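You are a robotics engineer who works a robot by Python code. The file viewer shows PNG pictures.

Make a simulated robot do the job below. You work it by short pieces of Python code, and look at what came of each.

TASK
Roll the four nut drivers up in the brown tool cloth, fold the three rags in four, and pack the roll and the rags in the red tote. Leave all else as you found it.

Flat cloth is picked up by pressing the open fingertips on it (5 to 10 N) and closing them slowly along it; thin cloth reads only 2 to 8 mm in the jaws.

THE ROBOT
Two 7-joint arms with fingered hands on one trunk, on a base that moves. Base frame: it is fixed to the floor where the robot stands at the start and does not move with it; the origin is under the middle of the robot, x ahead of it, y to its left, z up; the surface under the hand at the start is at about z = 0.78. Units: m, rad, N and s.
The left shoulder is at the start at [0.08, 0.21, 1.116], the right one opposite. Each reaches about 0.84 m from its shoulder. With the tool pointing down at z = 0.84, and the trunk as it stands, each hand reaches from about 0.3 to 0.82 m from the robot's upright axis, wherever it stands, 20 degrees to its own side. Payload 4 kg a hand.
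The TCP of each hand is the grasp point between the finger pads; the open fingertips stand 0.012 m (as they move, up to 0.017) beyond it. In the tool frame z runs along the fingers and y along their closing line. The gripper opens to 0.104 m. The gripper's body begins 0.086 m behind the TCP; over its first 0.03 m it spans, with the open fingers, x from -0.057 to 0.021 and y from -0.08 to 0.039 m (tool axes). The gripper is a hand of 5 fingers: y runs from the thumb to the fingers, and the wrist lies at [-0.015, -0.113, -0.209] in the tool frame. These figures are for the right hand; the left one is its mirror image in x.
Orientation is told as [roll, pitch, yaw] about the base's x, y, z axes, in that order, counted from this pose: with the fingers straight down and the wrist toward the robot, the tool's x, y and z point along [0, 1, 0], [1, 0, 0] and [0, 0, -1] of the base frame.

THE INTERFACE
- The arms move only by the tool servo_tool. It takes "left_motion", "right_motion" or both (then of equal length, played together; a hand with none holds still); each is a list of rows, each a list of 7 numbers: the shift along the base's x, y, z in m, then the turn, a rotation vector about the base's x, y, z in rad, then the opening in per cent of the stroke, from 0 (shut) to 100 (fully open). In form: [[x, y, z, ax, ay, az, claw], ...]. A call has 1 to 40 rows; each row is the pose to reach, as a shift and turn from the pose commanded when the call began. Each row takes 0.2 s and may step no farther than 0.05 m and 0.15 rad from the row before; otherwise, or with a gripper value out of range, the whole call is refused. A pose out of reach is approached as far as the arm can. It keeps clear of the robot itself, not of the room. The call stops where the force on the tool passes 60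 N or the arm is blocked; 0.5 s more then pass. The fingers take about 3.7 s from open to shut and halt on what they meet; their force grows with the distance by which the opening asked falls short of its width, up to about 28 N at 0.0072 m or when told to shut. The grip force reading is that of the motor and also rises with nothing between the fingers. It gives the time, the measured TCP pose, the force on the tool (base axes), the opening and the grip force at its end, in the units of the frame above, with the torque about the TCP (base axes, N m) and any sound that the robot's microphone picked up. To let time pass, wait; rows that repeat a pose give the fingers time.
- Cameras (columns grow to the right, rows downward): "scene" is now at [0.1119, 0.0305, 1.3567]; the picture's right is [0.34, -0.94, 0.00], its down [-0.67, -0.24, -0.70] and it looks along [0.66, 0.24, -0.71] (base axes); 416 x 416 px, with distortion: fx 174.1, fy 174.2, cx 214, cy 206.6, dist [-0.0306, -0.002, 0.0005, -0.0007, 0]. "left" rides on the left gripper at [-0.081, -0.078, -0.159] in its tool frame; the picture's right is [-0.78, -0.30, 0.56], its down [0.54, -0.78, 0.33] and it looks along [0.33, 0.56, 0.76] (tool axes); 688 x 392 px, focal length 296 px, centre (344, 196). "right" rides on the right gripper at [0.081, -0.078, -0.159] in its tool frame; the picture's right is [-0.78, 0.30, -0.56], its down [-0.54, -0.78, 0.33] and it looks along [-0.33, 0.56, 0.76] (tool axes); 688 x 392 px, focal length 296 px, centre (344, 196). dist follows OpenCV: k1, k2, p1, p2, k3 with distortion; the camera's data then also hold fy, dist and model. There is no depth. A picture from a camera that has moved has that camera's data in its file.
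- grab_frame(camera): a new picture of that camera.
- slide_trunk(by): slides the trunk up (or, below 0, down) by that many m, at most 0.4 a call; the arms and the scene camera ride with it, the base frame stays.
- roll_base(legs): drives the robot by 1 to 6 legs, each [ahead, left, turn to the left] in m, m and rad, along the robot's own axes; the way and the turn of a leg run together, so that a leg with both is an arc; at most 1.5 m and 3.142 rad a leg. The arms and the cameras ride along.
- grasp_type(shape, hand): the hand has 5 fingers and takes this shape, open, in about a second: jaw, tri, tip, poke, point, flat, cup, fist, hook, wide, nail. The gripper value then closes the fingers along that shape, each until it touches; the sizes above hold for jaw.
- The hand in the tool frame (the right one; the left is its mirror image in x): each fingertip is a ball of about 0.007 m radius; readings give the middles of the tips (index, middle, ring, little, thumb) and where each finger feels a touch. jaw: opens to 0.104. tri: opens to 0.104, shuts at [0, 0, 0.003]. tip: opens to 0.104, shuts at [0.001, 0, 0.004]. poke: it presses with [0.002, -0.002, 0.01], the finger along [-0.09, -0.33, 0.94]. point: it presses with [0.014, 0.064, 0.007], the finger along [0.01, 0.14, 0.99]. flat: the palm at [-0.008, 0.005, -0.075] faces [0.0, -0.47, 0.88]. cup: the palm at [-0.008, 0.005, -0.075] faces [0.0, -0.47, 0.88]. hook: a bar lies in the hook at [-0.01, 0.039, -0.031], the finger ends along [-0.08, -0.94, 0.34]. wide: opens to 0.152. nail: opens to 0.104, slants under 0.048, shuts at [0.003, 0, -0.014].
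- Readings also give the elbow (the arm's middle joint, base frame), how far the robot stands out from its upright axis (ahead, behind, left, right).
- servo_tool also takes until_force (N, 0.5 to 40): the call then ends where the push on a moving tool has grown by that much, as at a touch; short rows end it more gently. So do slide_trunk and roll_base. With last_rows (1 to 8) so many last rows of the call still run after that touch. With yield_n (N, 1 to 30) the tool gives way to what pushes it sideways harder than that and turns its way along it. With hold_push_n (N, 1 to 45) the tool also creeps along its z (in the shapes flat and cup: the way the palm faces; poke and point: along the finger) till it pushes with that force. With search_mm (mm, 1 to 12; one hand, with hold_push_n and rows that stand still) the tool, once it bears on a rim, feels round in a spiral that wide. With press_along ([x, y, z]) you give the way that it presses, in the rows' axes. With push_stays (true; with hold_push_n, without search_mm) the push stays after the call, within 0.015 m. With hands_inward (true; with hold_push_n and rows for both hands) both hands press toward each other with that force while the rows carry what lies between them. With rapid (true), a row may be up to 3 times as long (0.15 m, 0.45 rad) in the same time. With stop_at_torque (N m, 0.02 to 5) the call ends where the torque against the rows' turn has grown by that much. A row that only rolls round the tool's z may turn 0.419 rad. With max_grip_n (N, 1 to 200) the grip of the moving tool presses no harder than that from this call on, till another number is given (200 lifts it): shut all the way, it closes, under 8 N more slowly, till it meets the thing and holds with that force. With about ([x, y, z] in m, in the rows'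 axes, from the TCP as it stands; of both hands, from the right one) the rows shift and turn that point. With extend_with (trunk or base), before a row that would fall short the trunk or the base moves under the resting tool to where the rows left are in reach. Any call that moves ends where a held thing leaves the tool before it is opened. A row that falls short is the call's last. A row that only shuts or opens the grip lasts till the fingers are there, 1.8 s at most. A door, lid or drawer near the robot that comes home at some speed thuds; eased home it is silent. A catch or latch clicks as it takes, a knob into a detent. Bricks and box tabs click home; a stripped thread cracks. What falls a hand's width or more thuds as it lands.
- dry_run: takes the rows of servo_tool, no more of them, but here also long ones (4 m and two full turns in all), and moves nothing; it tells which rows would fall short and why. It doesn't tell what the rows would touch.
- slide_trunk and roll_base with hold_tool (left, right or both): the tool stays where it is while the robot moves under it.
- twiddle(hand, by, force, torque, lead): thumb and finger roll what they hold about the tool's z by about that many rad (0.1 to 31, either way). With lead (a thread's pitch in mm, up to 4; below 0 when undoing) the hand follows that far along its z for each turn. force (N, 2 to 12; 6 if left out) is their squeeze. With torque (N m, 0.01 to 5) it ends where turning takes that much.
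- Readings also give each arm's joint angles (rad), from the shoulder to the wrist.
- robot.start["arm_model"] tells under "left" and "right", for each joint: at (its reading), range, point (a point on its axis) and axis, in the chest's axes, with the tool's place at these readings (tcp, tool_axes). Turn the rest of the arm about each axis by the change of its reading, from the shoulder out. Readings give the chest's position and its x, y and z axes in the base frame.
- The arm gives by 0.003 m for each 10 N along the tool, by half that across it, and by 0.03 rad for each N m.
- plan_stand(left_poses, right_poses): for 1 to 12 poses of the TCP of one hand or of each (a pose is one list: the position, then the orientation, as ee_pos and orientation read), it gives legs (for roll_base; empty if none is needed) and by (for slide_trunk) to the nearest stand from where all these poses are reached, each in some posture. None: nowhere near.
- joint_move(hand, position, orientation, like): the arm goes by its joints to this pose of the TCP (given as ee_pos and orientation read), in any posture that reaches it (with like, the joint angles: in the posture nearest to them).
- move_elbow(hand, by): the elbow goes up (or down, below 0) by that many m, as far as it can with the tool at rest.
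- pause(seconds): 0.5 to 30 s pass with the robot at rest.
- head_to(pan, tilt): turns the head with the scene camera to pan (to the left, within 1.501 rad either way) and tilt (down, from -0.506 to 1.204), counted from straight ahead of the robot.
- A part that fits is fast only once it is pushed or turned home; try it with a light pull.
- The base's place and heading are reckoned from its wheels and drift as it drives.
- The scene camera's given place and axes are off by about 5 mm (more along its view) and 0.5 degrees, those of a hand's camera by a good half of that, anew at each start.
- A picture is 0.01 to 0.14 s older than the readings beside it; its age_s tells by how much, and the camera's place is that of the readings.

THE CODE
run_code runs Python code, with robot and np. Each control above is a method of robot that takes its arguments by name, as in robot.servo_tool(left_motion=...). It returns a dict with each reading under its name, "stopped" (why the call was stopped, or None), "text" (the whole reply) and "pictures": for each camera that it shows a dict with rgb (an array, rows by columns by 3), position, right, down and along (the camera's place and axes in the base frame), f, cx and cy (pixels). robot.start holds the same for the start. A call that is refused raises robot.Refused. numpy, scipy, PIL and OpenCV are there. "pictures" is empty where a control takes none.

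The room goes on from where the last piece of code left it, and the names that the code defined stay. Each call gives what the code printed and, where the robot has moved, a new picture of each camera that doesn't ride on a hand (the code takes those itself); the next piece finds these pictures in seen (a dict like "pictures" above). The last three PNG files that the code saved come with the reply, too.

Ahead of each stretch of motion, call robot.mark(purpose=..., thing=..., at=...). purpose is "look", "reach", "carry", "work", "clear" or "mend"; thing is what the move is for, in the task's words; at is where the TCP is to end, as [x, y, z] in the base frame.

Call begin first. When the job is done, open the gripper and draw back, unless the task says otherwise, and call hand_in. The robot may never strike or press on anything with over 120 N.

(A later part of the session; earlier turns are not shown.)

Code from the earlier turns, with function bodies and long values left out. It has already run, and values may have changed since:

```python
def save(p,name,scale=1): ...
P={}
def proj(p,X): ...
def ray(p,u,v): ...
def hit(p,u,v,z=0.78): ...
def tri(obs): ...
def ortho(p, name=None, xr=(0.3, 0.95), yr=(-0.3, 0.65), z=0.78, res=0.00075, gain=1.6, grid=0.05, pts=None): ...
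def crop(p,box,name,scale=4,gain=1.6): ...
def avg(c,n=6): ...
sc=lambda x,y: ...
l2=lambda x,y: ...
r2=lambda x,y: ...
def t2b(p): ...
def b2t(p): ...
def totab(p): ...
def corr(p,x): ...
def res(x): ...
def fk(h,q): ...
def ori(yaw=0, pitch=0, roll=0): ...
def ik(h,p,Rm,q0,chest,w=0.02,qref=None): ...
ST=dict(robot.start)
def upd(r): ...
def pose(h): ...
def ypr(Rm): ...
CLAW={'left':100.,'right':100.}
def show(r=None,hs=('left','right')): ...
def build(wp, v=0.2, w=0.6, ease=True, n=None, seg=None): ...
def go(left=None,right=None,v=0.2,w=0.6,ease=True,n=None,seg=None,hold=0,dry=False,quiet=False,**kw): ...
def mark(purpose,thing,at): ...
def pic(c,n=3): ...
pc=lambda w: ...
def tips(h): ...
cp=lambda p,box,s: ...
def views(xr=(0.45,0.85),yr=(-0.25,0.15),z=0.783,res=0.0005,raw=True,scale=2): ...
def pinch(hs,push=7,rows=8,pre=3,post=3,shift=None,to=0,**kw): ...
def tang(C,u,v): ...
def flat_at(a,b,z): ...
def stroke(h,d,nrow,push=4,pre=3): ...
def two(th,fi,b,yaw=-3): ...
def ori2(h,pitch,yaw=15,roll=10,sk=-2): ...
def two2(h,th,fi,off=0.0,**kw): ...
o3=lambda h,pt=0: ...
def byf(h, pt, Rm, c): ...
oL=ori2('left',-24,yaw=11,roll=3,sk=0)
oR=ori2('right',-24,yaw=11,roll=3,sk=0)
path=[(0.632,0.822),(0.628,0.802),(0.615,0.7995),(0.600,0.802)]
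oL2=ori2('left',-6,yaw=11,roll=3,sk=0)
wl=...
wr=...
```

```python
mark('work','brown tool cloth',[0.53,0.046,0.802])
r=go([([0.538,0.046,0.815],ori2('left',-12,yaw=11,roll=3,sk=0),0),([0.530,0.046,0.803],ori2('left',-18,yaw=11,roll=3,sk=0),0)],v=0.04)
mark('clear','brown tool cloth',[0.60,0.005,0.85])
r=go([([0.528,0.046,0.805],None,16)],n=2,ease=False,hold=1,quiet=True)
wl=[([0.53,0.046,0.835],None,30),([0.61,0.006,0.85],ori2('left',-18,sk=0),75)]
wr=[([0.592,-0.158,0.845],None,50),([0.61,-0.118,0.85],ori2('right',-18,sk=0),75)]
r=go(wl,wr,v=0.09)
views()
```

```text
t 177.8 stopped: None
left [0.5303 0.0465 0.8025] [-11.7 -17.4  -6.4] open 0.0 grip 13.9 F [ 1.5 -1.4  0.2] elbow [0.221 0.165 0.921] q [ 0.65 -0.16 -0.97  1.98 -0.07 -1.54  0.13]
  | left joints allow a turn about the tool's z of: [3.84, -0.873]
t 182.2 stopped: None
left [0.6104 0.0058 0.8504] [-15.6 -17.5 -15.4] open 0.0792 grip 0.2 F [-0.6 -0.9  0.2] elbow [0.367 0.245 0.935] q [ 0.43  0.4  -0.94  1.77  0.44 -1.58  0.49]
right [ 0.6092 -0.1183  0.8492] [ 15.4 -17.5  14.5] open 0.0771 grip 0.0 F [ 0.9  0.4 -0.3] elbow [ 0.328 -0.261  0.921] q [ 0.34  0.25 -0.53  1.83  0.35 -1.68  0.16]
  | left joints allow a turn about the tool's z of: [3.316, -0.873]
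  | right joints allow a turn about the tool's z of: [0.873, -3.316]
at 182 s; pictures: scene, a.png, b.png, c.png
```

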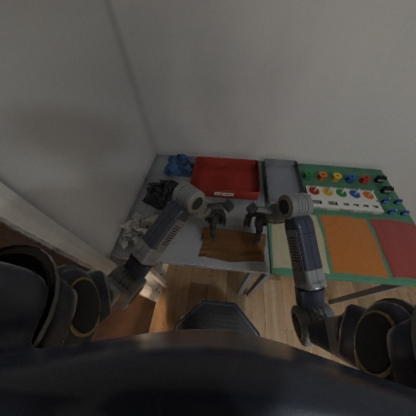

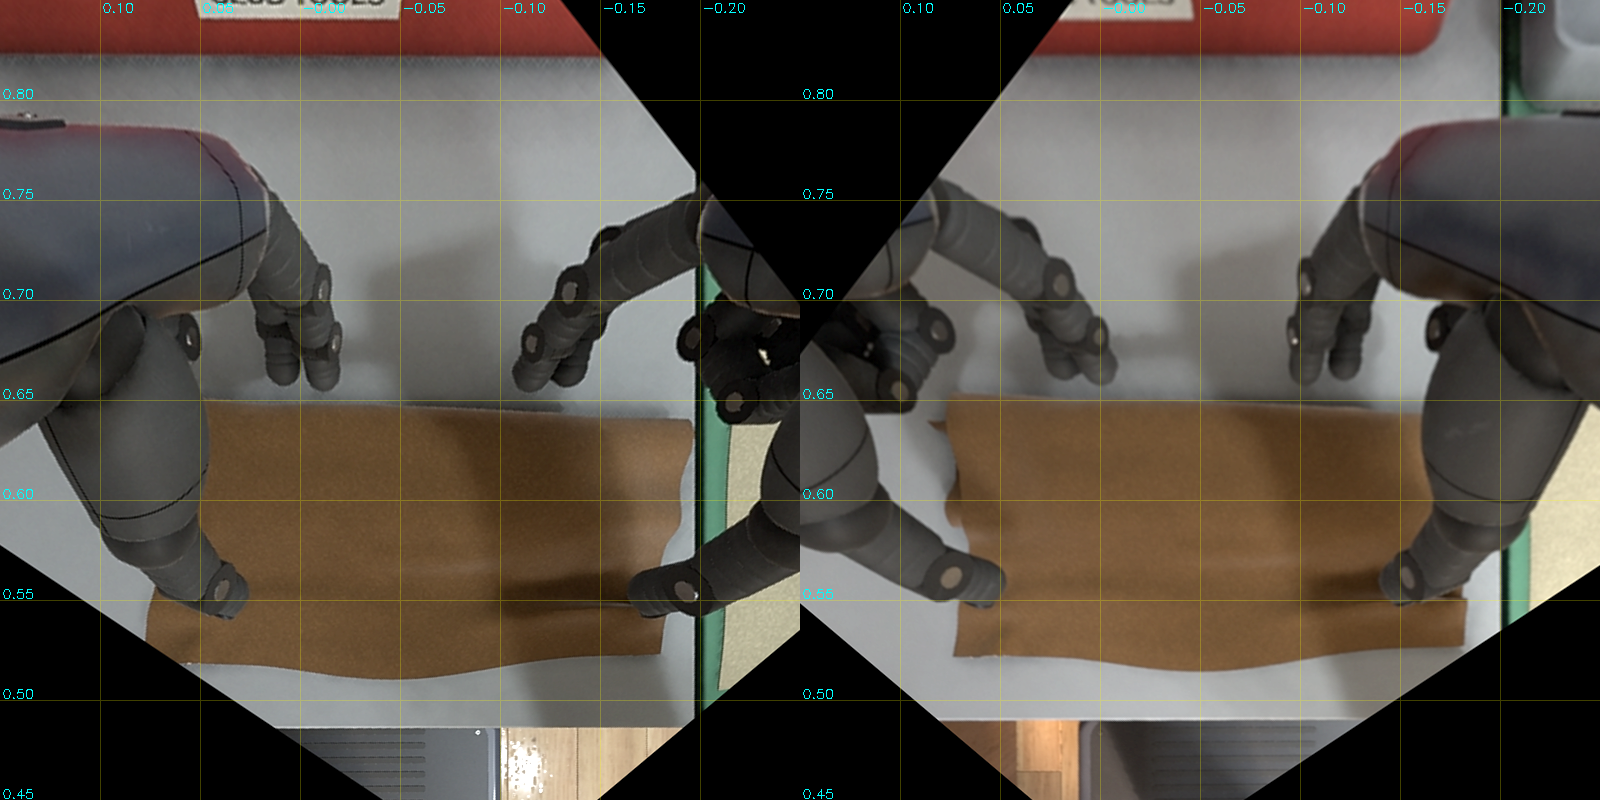

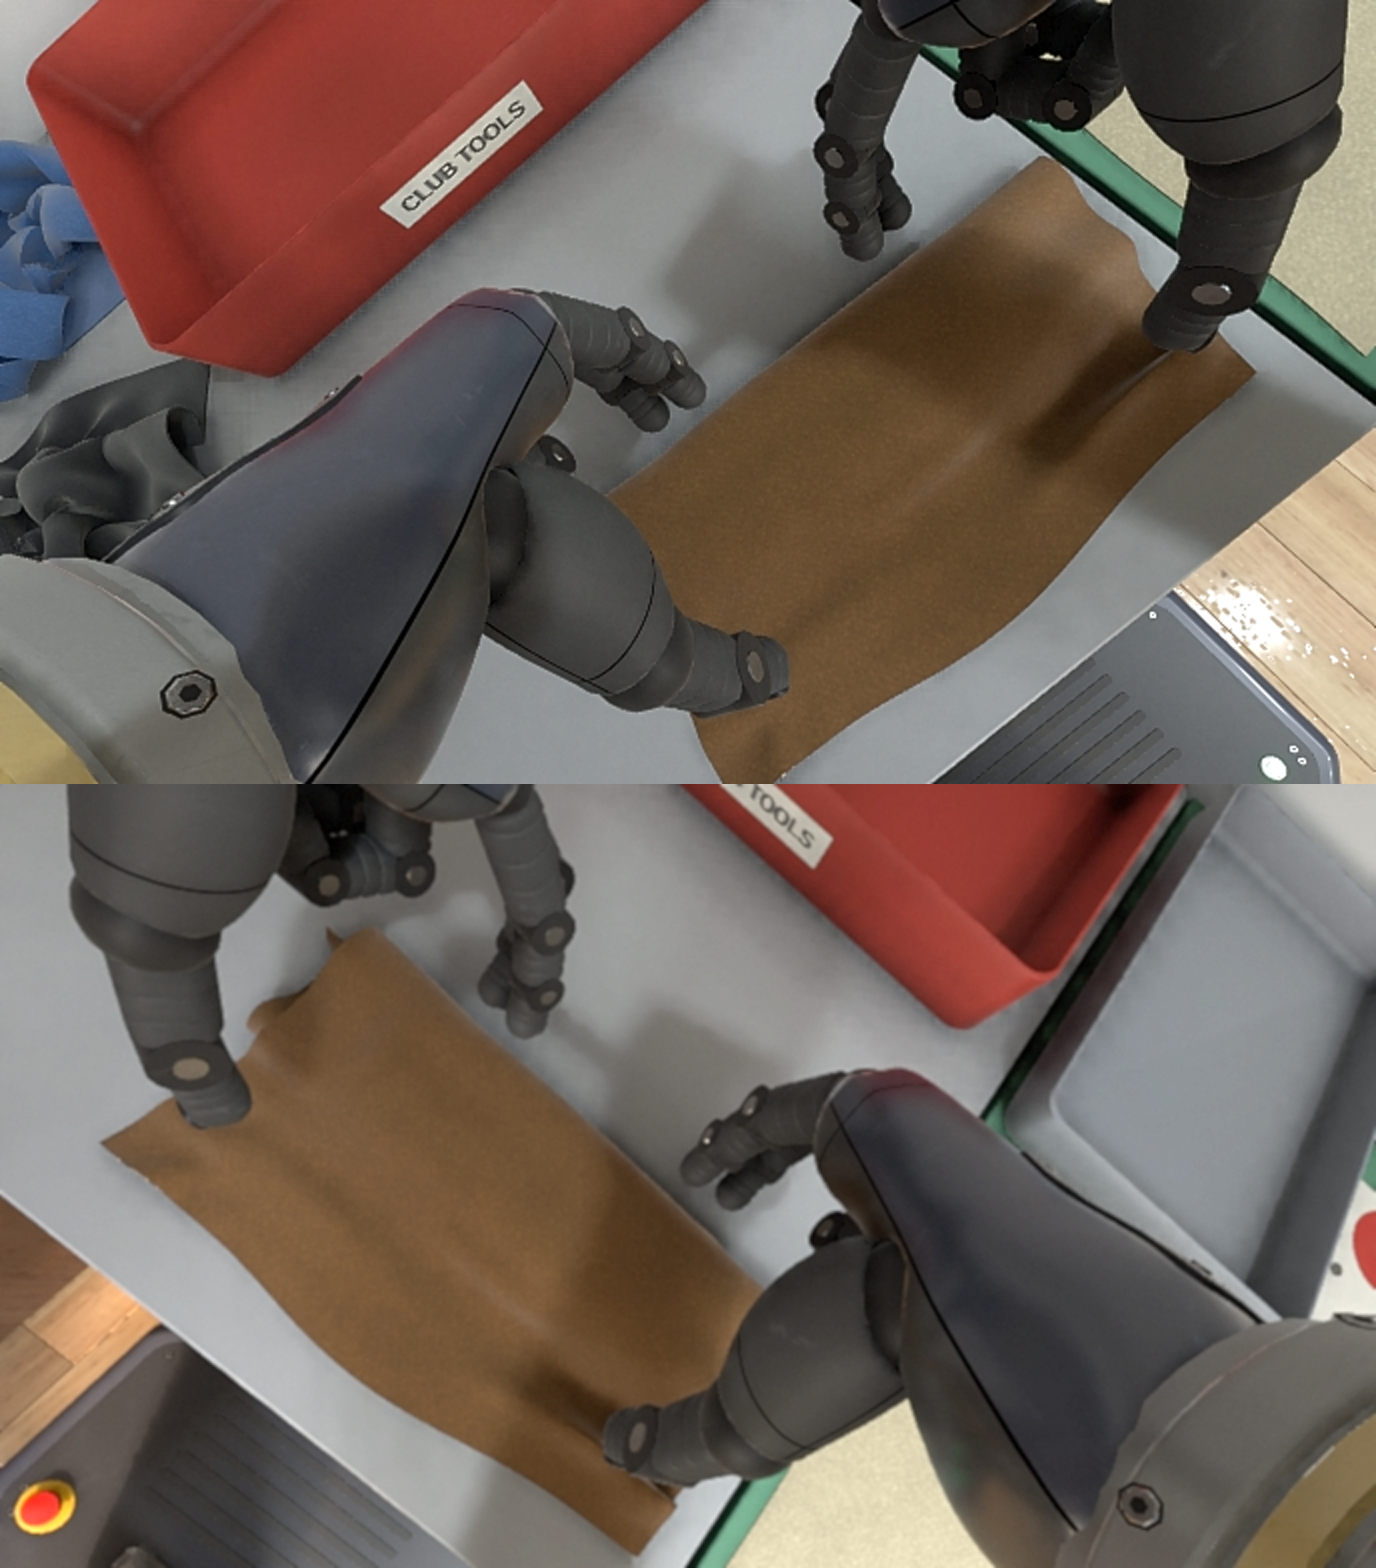

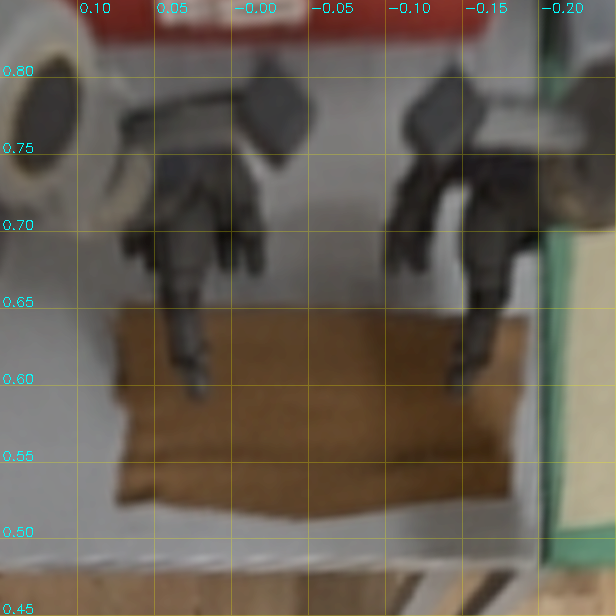

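```python
mark('reach','the roll',[0.613,-0.116,0.794])
BB={'left':0.000,'right':-0.116}
kw=dict(yaw=15,roll=11,sk=-2)
wl=[two2('left',(0.576,0.822),(0.662,0.818),**kw),two2('left',(0.577,0.7905),(0.661,0.7895),**kw)]
wr=[two2('right',(0.573,0.822),(0.658,0.818),**kw),two2('right',(0.574,0.7905),(0.657,0.7895),**kw)]
go(wl,wr,v=np.array([0.06,0.035]),dry=True)
r=go(wl,wr,v=np.array([0.06,0.035]))
print(tips('left'),tips('right'))
views()
```

```text
8 rows; every row is in reach
left fingertips at the last pose, as now bent (base frame): [[0.649, 0.122, 0.791], [0.65, 0.139, 0.788], [0.6, 0.171, 0.845], [0.6, 0.183, 0.848], [0.557, 0.138, 0.792]]
right fingertips at the last pose, as now bent (base frame): [[0.664, 0.048, 0.792], [0.671, 0.033, 0.789], [0.636, -0.015, 0.844], [0.641, -0.027, 0.848], [0.584, 0.0, 0.792]]
t 184.3 stopped: None
left [0.6187 0.0012 0.7948] [-17.1  -0.5 -10.9] open 0.0739 grip 0.1 F [-0.5 -1.7  3.4] elbow [0.259 0.195 0.916] q [ 0.6   0.   -0.99  1.78  0.11 -1.13  0.14]
right [ 0.616  -0.1168  0.7949] [12.8 -0.6 11.6] open 0.0711 grip 0.1 F [0.4 1.2 2.5] elbow [ 0.23  -0.224  0.919] q [ 0.39 -0.1  -0.5   1.86  0.21 -1.16 -0.09]
  | left_touch: [-, [0.0117, 0.0431, 0.0115], -, -, -]
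  | right_touch: [-, [-0.0124, 0.0433, 0.0121], -, -, -]
  | left joints allow a turn about the tool's z of: [3.491, -1.571]
  | right joints allow a turn about the tool's z of: [1.571, -3.491]
[[ 0.6569 -0.021   0.7922]
 [ 0.6606 -0.0045  0.7892]
 [ 0.6225  0.0367  0.8446]
 [ 0.6249  0.0488  0.8495]
 [ 0.5769  0.0132  0.7925]] [[ 0.6561 -0.0978  0.7919]
 [ 0.6599 -0.1143  0.789 ]
 [ 0.6174 -0.153   0.8453]
 [ 0.6188 -0.1651  0.8485]
 [ 0.5727 -0.1259  0.7932]]
at 184 s; pictures: scene, a.png, b.png, c.png
```

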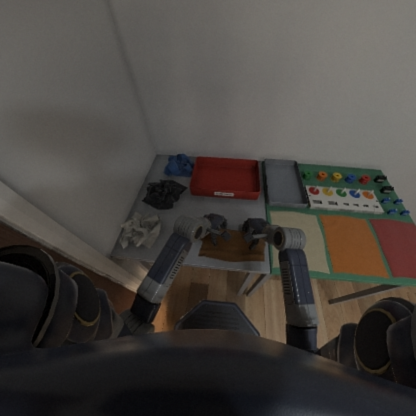

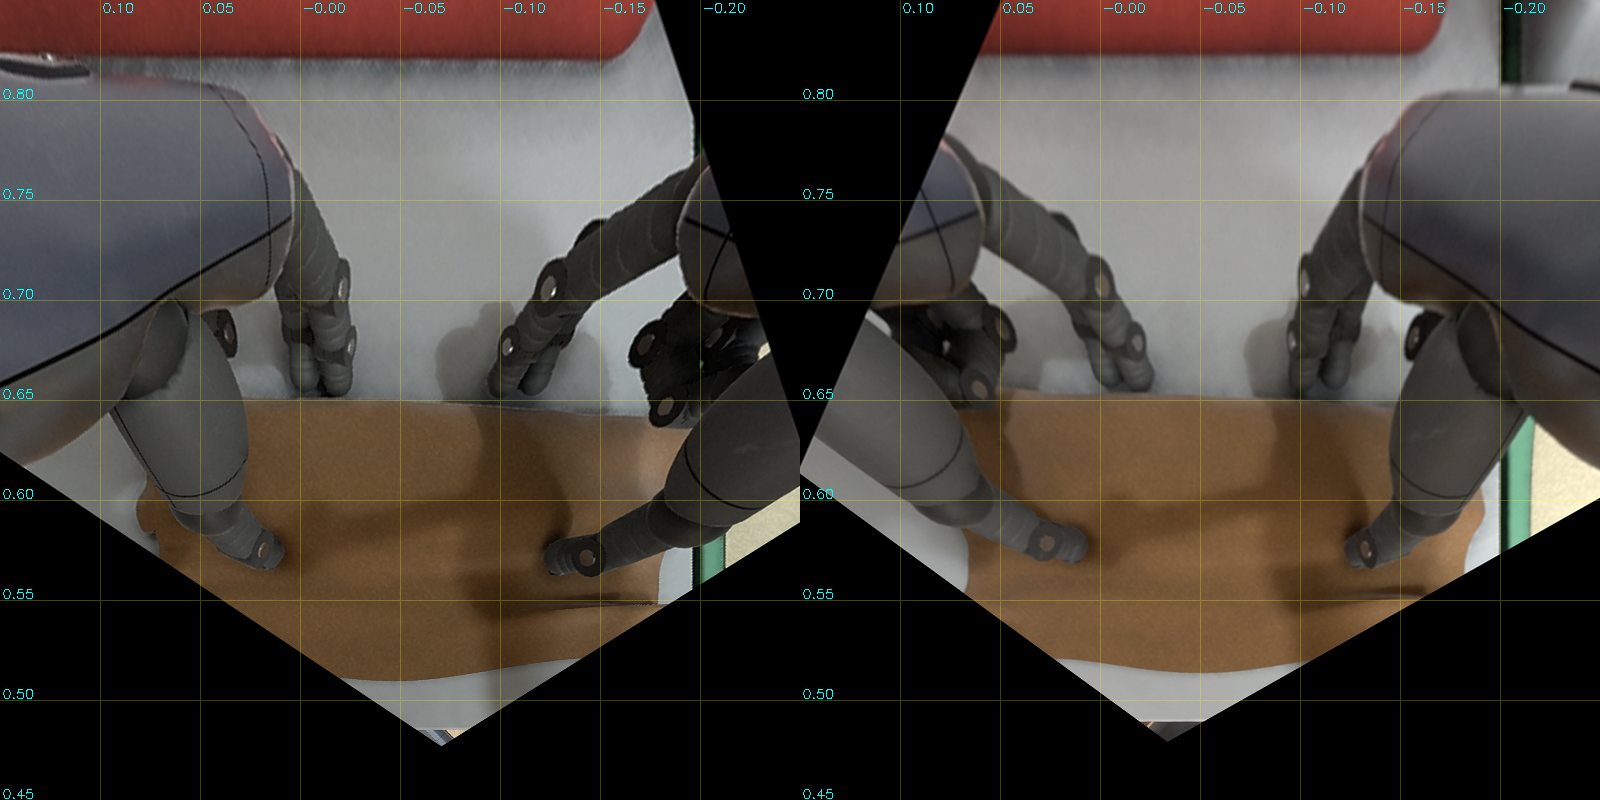

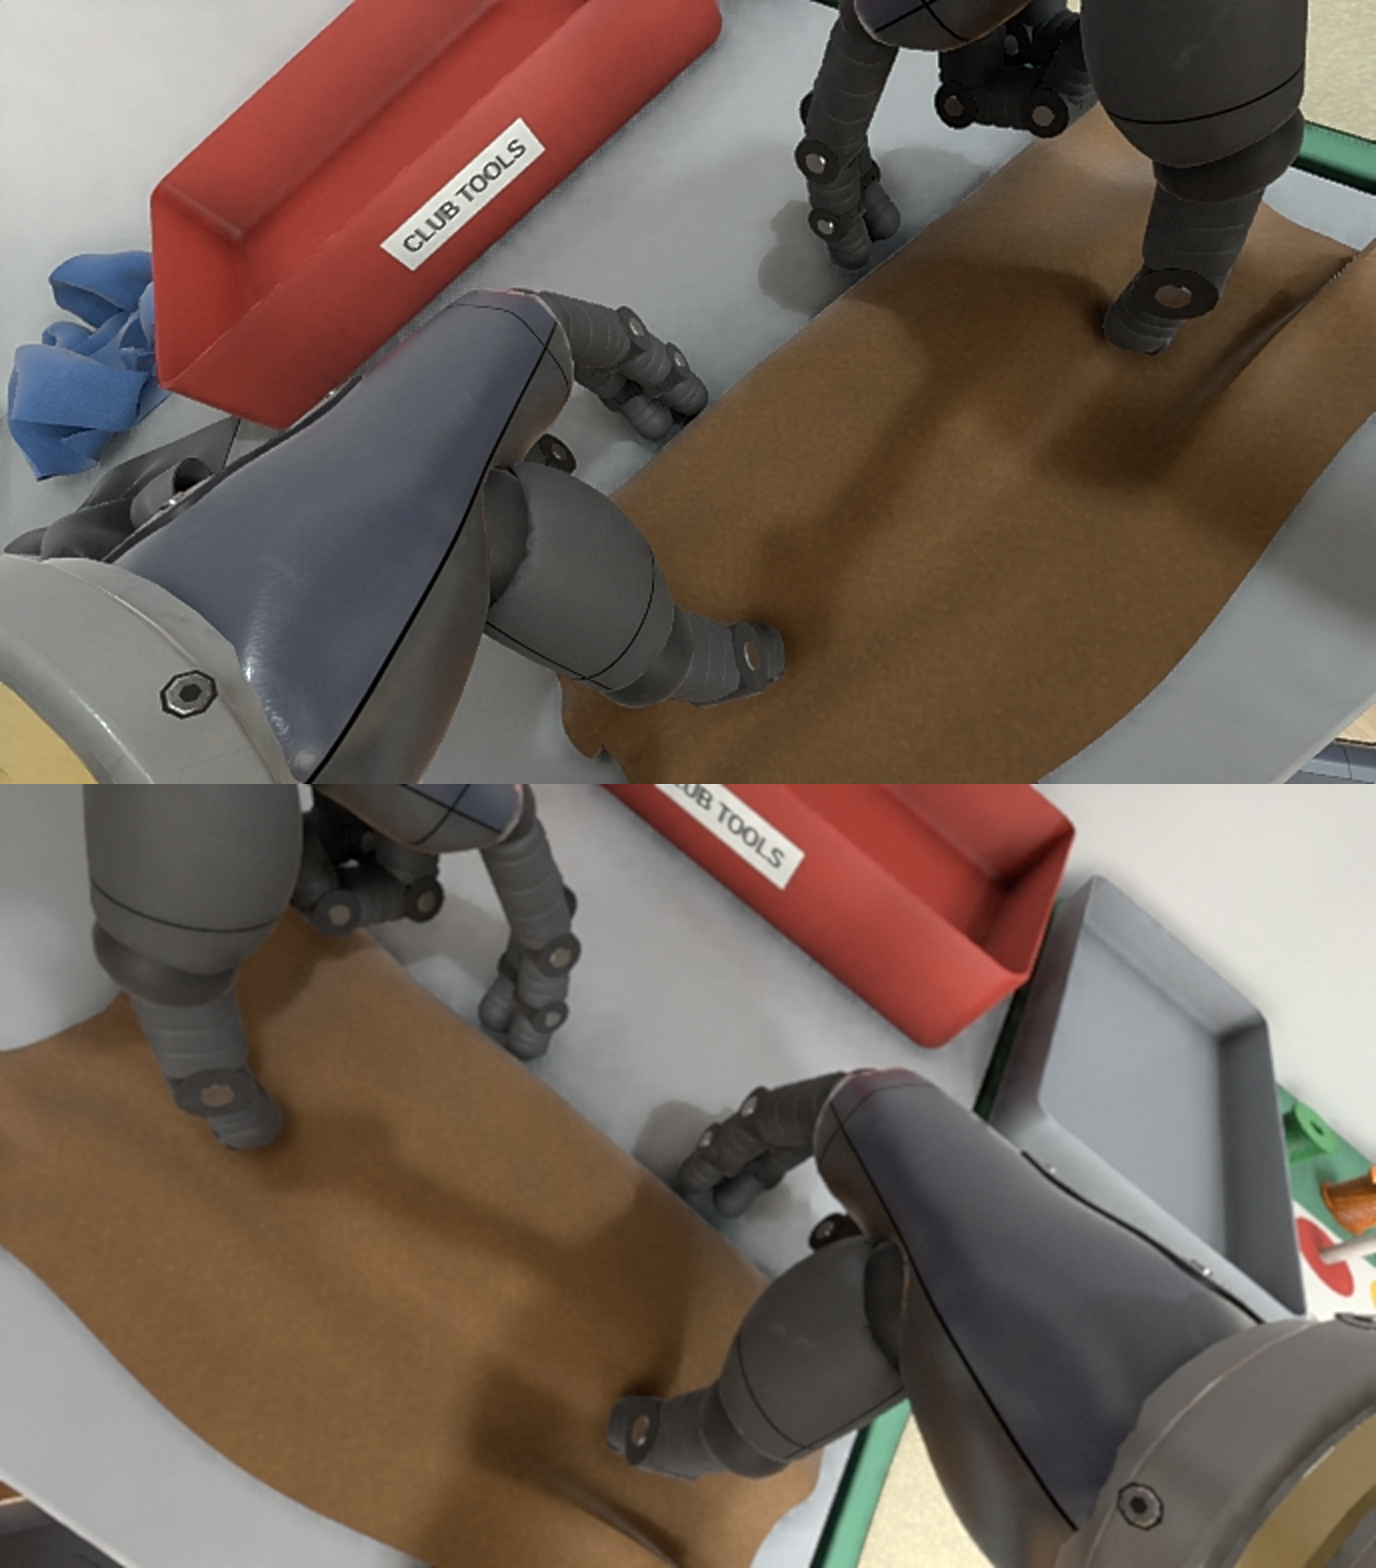

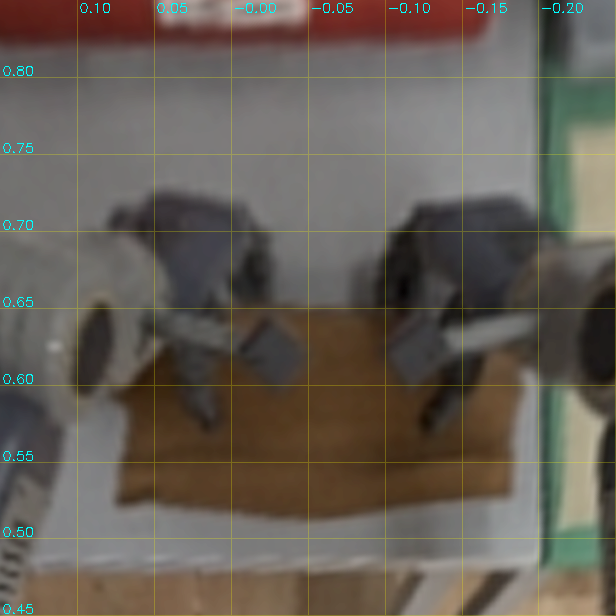

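```python
import inspect
print(pose('left')[0],pose('right')[0],CLAW)
print(tips('left'));print(tips('right'))
views((0.48,0.76),(-0.24,0.14),0.795,0.0005)
```

```text
[0.6187 0.0012 0.7948] [ 0.616  -0.1168  0.7949] {'left': 69.19489, 'right': 68.19958}
[[ 0.6569 -0.021   0.7922]
 [ 0.6606 -0.0045  0.7892]
 [ 0.6225  0.0367  0.8446]
 [ 0.6249  0.0488  0.8495]
 [ 0.5769  0.0132  0.7925]]
[[ 0.6561 -0.0978  0.7919]
 [ 0.6599 -0.1143  0.789 ]
 [ 0.6174 -0.153   0.8453]
 [ 0.6188 -0.1651  0.8485]
 [ 0.5727 -0.1259  0.7932]]
at 184 s; pictures: a.png, b.png, c.png
```

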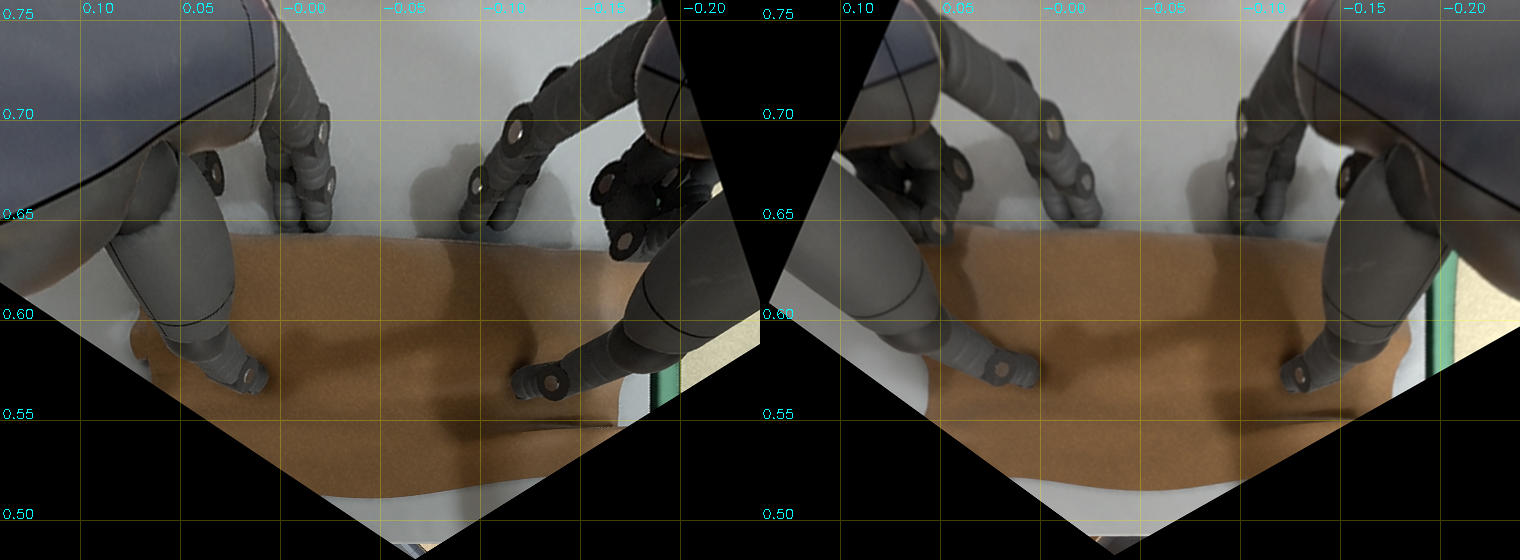

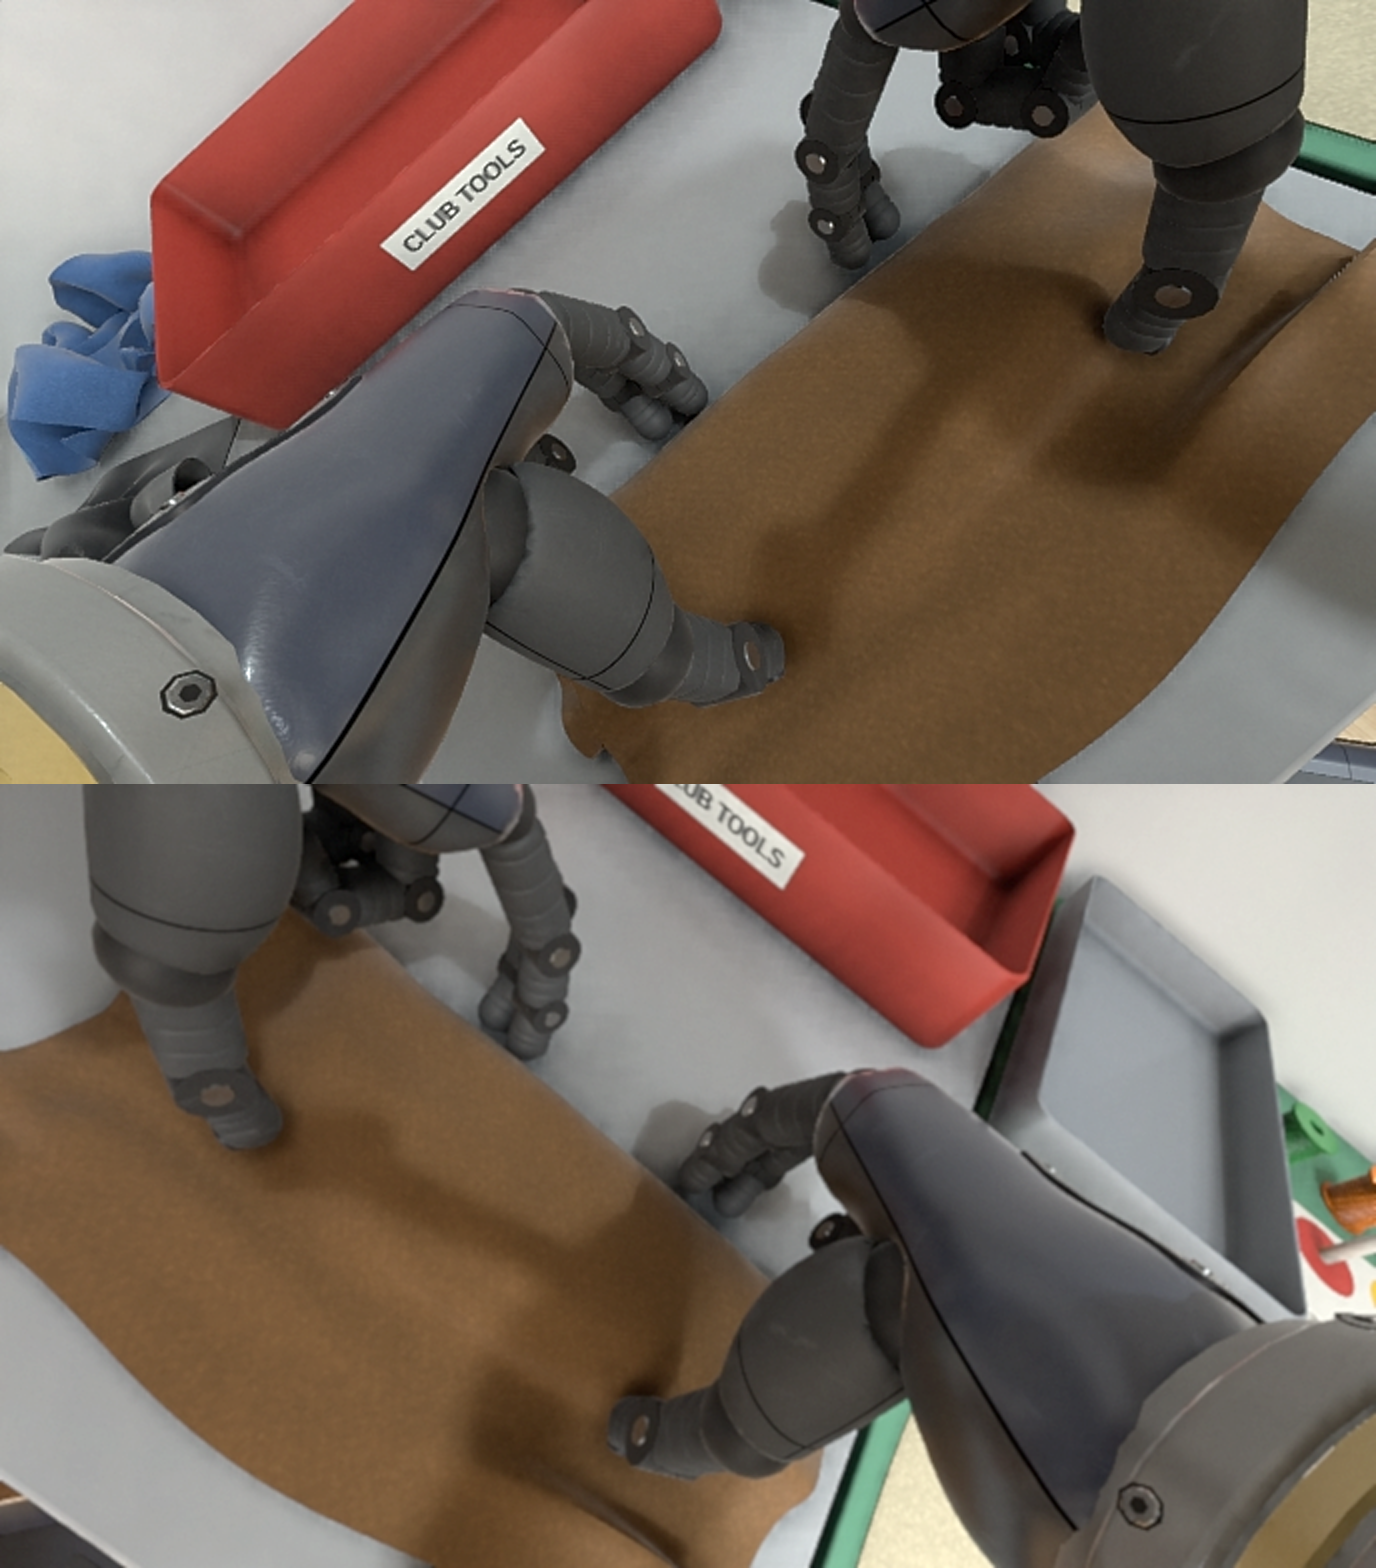

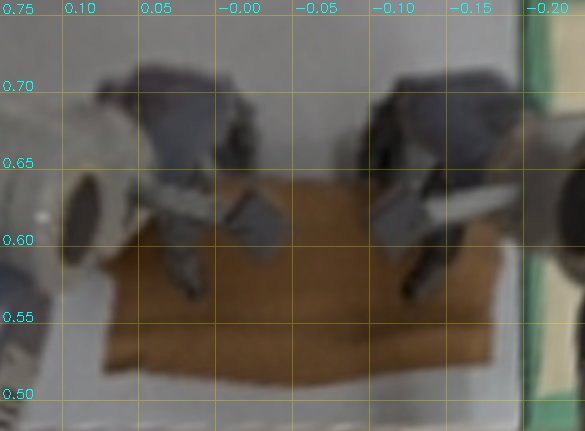

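```python
mark('work','the roll',(0.605,-0.058,0.795))
r=pinch(('left','right'),push=4,rows=9,pre=2,post=2,shift={'left':np.array([-0.012,0,0]),'right':np.array([-0.012,0,0])},to=24,max_grip_n=10)
print(r['text'])
print(tips('left'));print(tips('right'))
views((0.48,0.76),(-0.24,0.14),0.795,0.0005)
```

```text
t 187.4 stopped: None
left [0.6077 0.0003 0.7939] [-16.9  -0.3 -10.9] open 0.0336 grip 9.7 F [ 2.  -1.4  3.3] elbow [0.242 0.183 0.917] q [ 0.61 -0.06 -0.97  1.81  0.08 -1.12  0.1 ]
right [ 0.6041 -0.1167  0.7965] [12.8 -0.4 11.6] open 0.036 grip 4.6 F [1.8 1.3 4.4] elbow [ 0.217 -0.218  0.922] q [ 0.39 -0.15 -0.49  1.9   0.2  -1.16 -0.11]
  | left_mean force: [2.39, -0.89, 3.56]
  | left_touch: [[-0.0113, 0.0198, 0.0037], [0.0121, 0.0175, 0.0104], -, -, -]
  | right_mean force: [1.83, 1.19, 5.07]
  | right_touch: [-, [-0.0082, 0.0207, 0.0074], -, -, -]
  | left joints allow a turn about the tool's z of: [3.491, -1.396]
  | right joints allow a turn about the tool's z of: [1.571, -3.665]
t: 187.4
left_ee_pos: [0.5932, 0.1318, 0.7939]
left_orientation: [-0.19, 0.005, -0.077]
left_wrist_force: [2.2, -0.9, 3.3]
left_mean force: [2.39, -0.89, 3.56]
left_wrist_torque: [0.09, -0.17, 0.15]
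left_opening: 0.0336
left_gripper_force: 9.7
left_shape: tri
left_fingertips: [[-0.008, 0.0264, 0.0038], [0.0094, 0.0195, 0.003], [0.0248, -0.0038, -0.0651], [0.0374, -0.0065, -0.0709], [-0.0024, -0.0232, 0.0019]]
left_touch: [[-0.0113, 0.0198, 0.0037], [0.0121, 0.0175, 0.0104], -, -, -]
left_joint angles: [0.609, -0.063, -0.972, 1.812, 0.079, -1.122, 0.103]
left_elbow: [0.197, 0.231, 0.917]
right_ee_pos: [0.615, 0.0168, 0.7965]
right_orientation: [0.202, 0.007, 0.441]
right_wrist_force: [1.5, 1.7, 4.4]
right_mean force: [1.83, 1.19, 5.07]
right_wrist_torque: [0.0, -0.11, 0.02]
right_opening: 0.036
right_gripper_force: 4.6
right_shape: tri
right_fingertips: [[0.0087, 0.0248, 0.0042], [-0.0094, 0.025, 0.0045], [-0.0246, -0.0056, -0.061], [-0.0357, -0.0072, -0.0673], [0.0005, -0.0253, 0.0035]]
right_touch: [-, [-0.0082, 0.0207, 0.0074], -, -, -]
right_joint angles: [0.394, -0.148, -0.487, 1.899, 0.201, -1.155, -0.11]
right_elbow: [0.259, -0.166, 0.922]
left joints allow a turn about the tool's z of: [3.491, -1.396]
right joints allow a turn about the tool's z of: [1.571, -3.665]
trunk travel left (down, up): [-0.591, 0.249]
robot x, y, heading: [0.1995, 0.0196, 0.22]
stands out: [0.47, 0.27, 0.3, 0.29]
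chest position: [0.1986, 0.0204, 1.2157]
chest axes: [[0.9758, 0.2187, -0.001], [-0.2187, 0.9758, 0.0], [0.001, 0.0002, 1.0]]
head pan, tilt: [0.098, 0.951]
[[ 0.6304 -0.0156  0.7915]
 [ 0.6288  0.0029  0.7891]
 [ 0.615   0.0364  0.8532]
 [ 0.6163  0.05    0.8565]
 [ 0.5847  0.0044  0.7926]]
[[ 0.6262 -0.1021  0.794 ]
 [ 0.6302 -0.1193  0.79  ]
 [ 0.607  -0.1533  0.8514]
 [ 0.6082 -0.1655  0.8553]
 [ 0.5791 -0.1211  0.7933]]
at 187 s; pictures: scene, a.png, b.png, c.png
```

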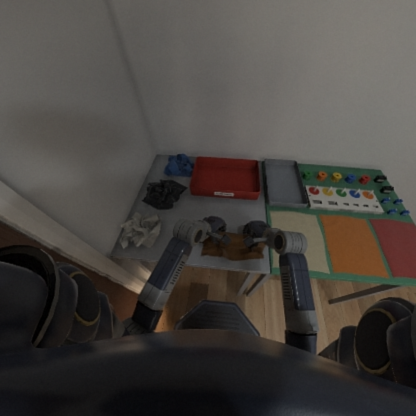

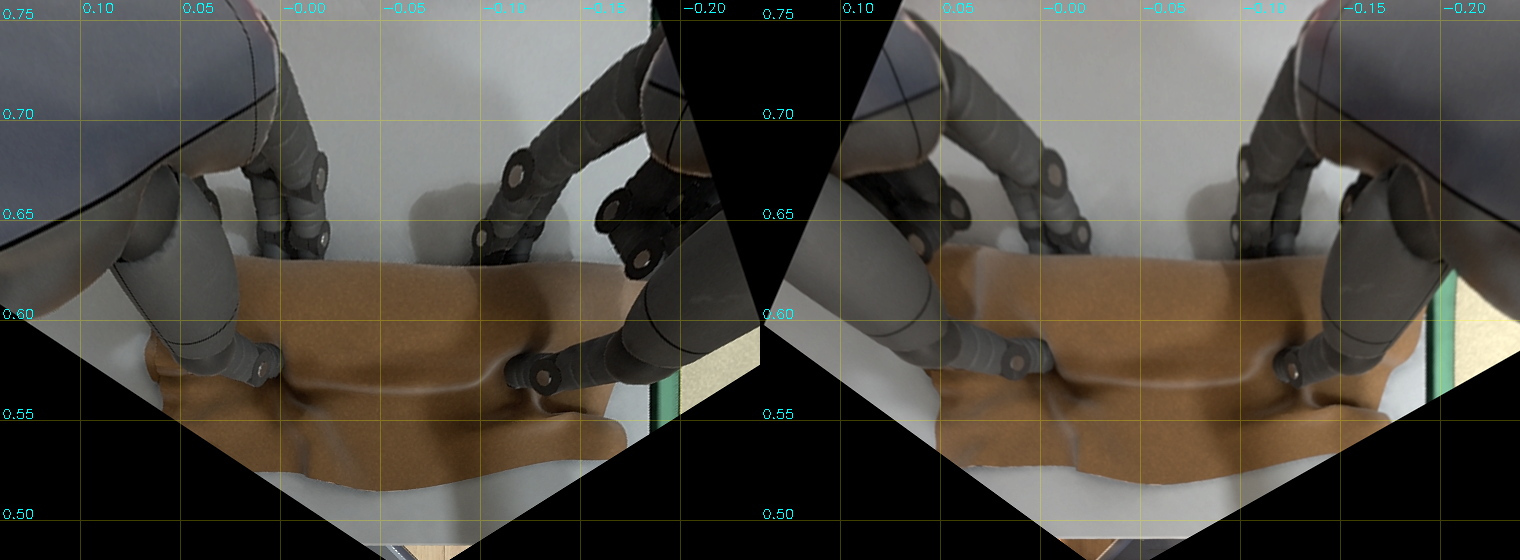

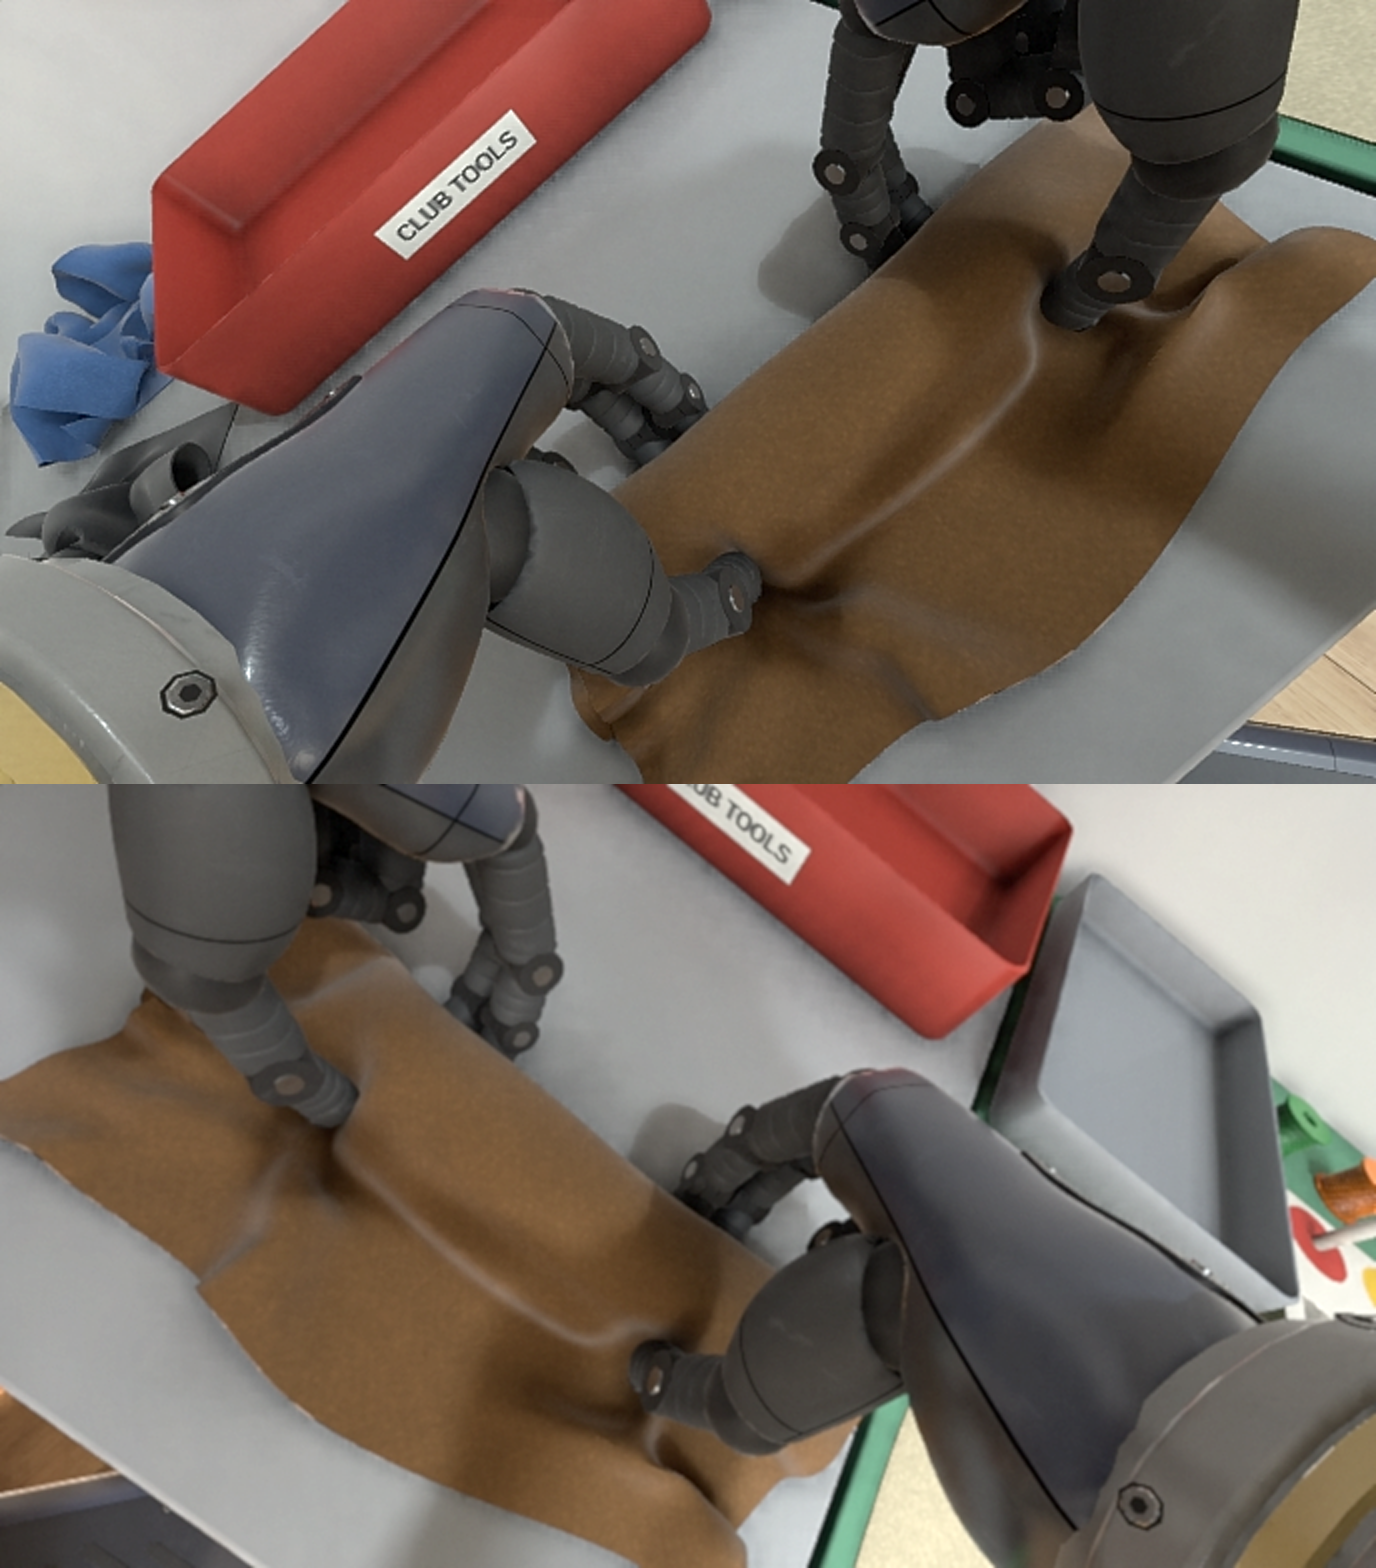

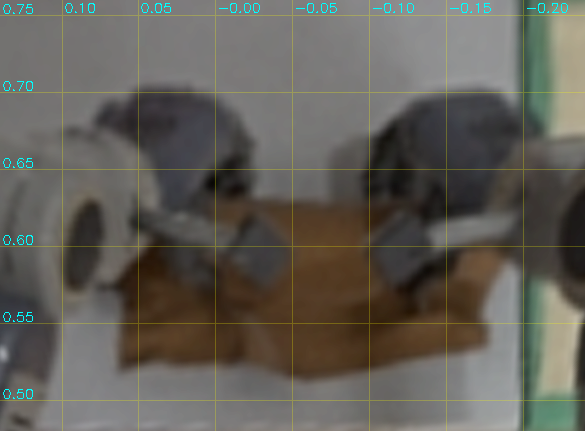

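```python
r=pinch(('left','right'),push=3,rows=3,pre=0,post=4,to=0,max_grip_n=12)
print(tips('left'));print(tips('right'))
views((0.48,0.76),(-0.24,0.14),0.795,0.0005)
```

```text
t 188.9 stopped: None
left [0.6077 0.0005 0.7942] [-16.8  -0.3 -10.9] open 0.0316 grip 12.2 F [ 2.2 -1.2  3.5] elbow [0.242 0.183 0.917] q [ 0.61 -0.06 -0.97  1.81  0.08 -1.12  0.1 ]
right [ 0.6035 -0.1167  0.7972] [12.9 -0.5 11.6] open 0.036 grip 4.0 F [1.2 1.7 3.6] elbow [ 0.217 -0.218  0.922] q [ 0.39 -0.15 -0.49  1.9   0.2  -1.16 -0.11]
  | left_mean force: [2.42, -0.77, 3.61]
  | left_touch: [[-0.0097, 0.0195, 0.0048], [0.0069, 0.0145, 0.0026], -, -, -]
  | right_mean force: [1.04, 1.76, 3.77]
  | right_touch: [-, [-0.008, 0.0205, 0.0072], -, -, -]
  | left joints allow a turn about the tool's z of: [3.665, -1.396]
  | right joints allow a turn about the tool's z of: [1.571, -3.665]
[[ 0.6305 -0.0154  0.7918]
 [ 0.6289  0.0031  0.7894]
 [ 0.6149  0.0366  0.8535]
 [ 0.6163  0.0502  0.8568]
 [ 0.5853  0.0049  0.7918]]
[[ 0.6256 -0.102   0.7946]
 [ 0.6297 -0.1192  0.7907]
 [ 0.6065 -0.1534  0.8514]
 [ 0.6086 -0.1669  0.8553]
 [ 0.5786 -0.1212  0.7941]]
at 189 s; pictures: scene, a.png, b.png, c.png
```

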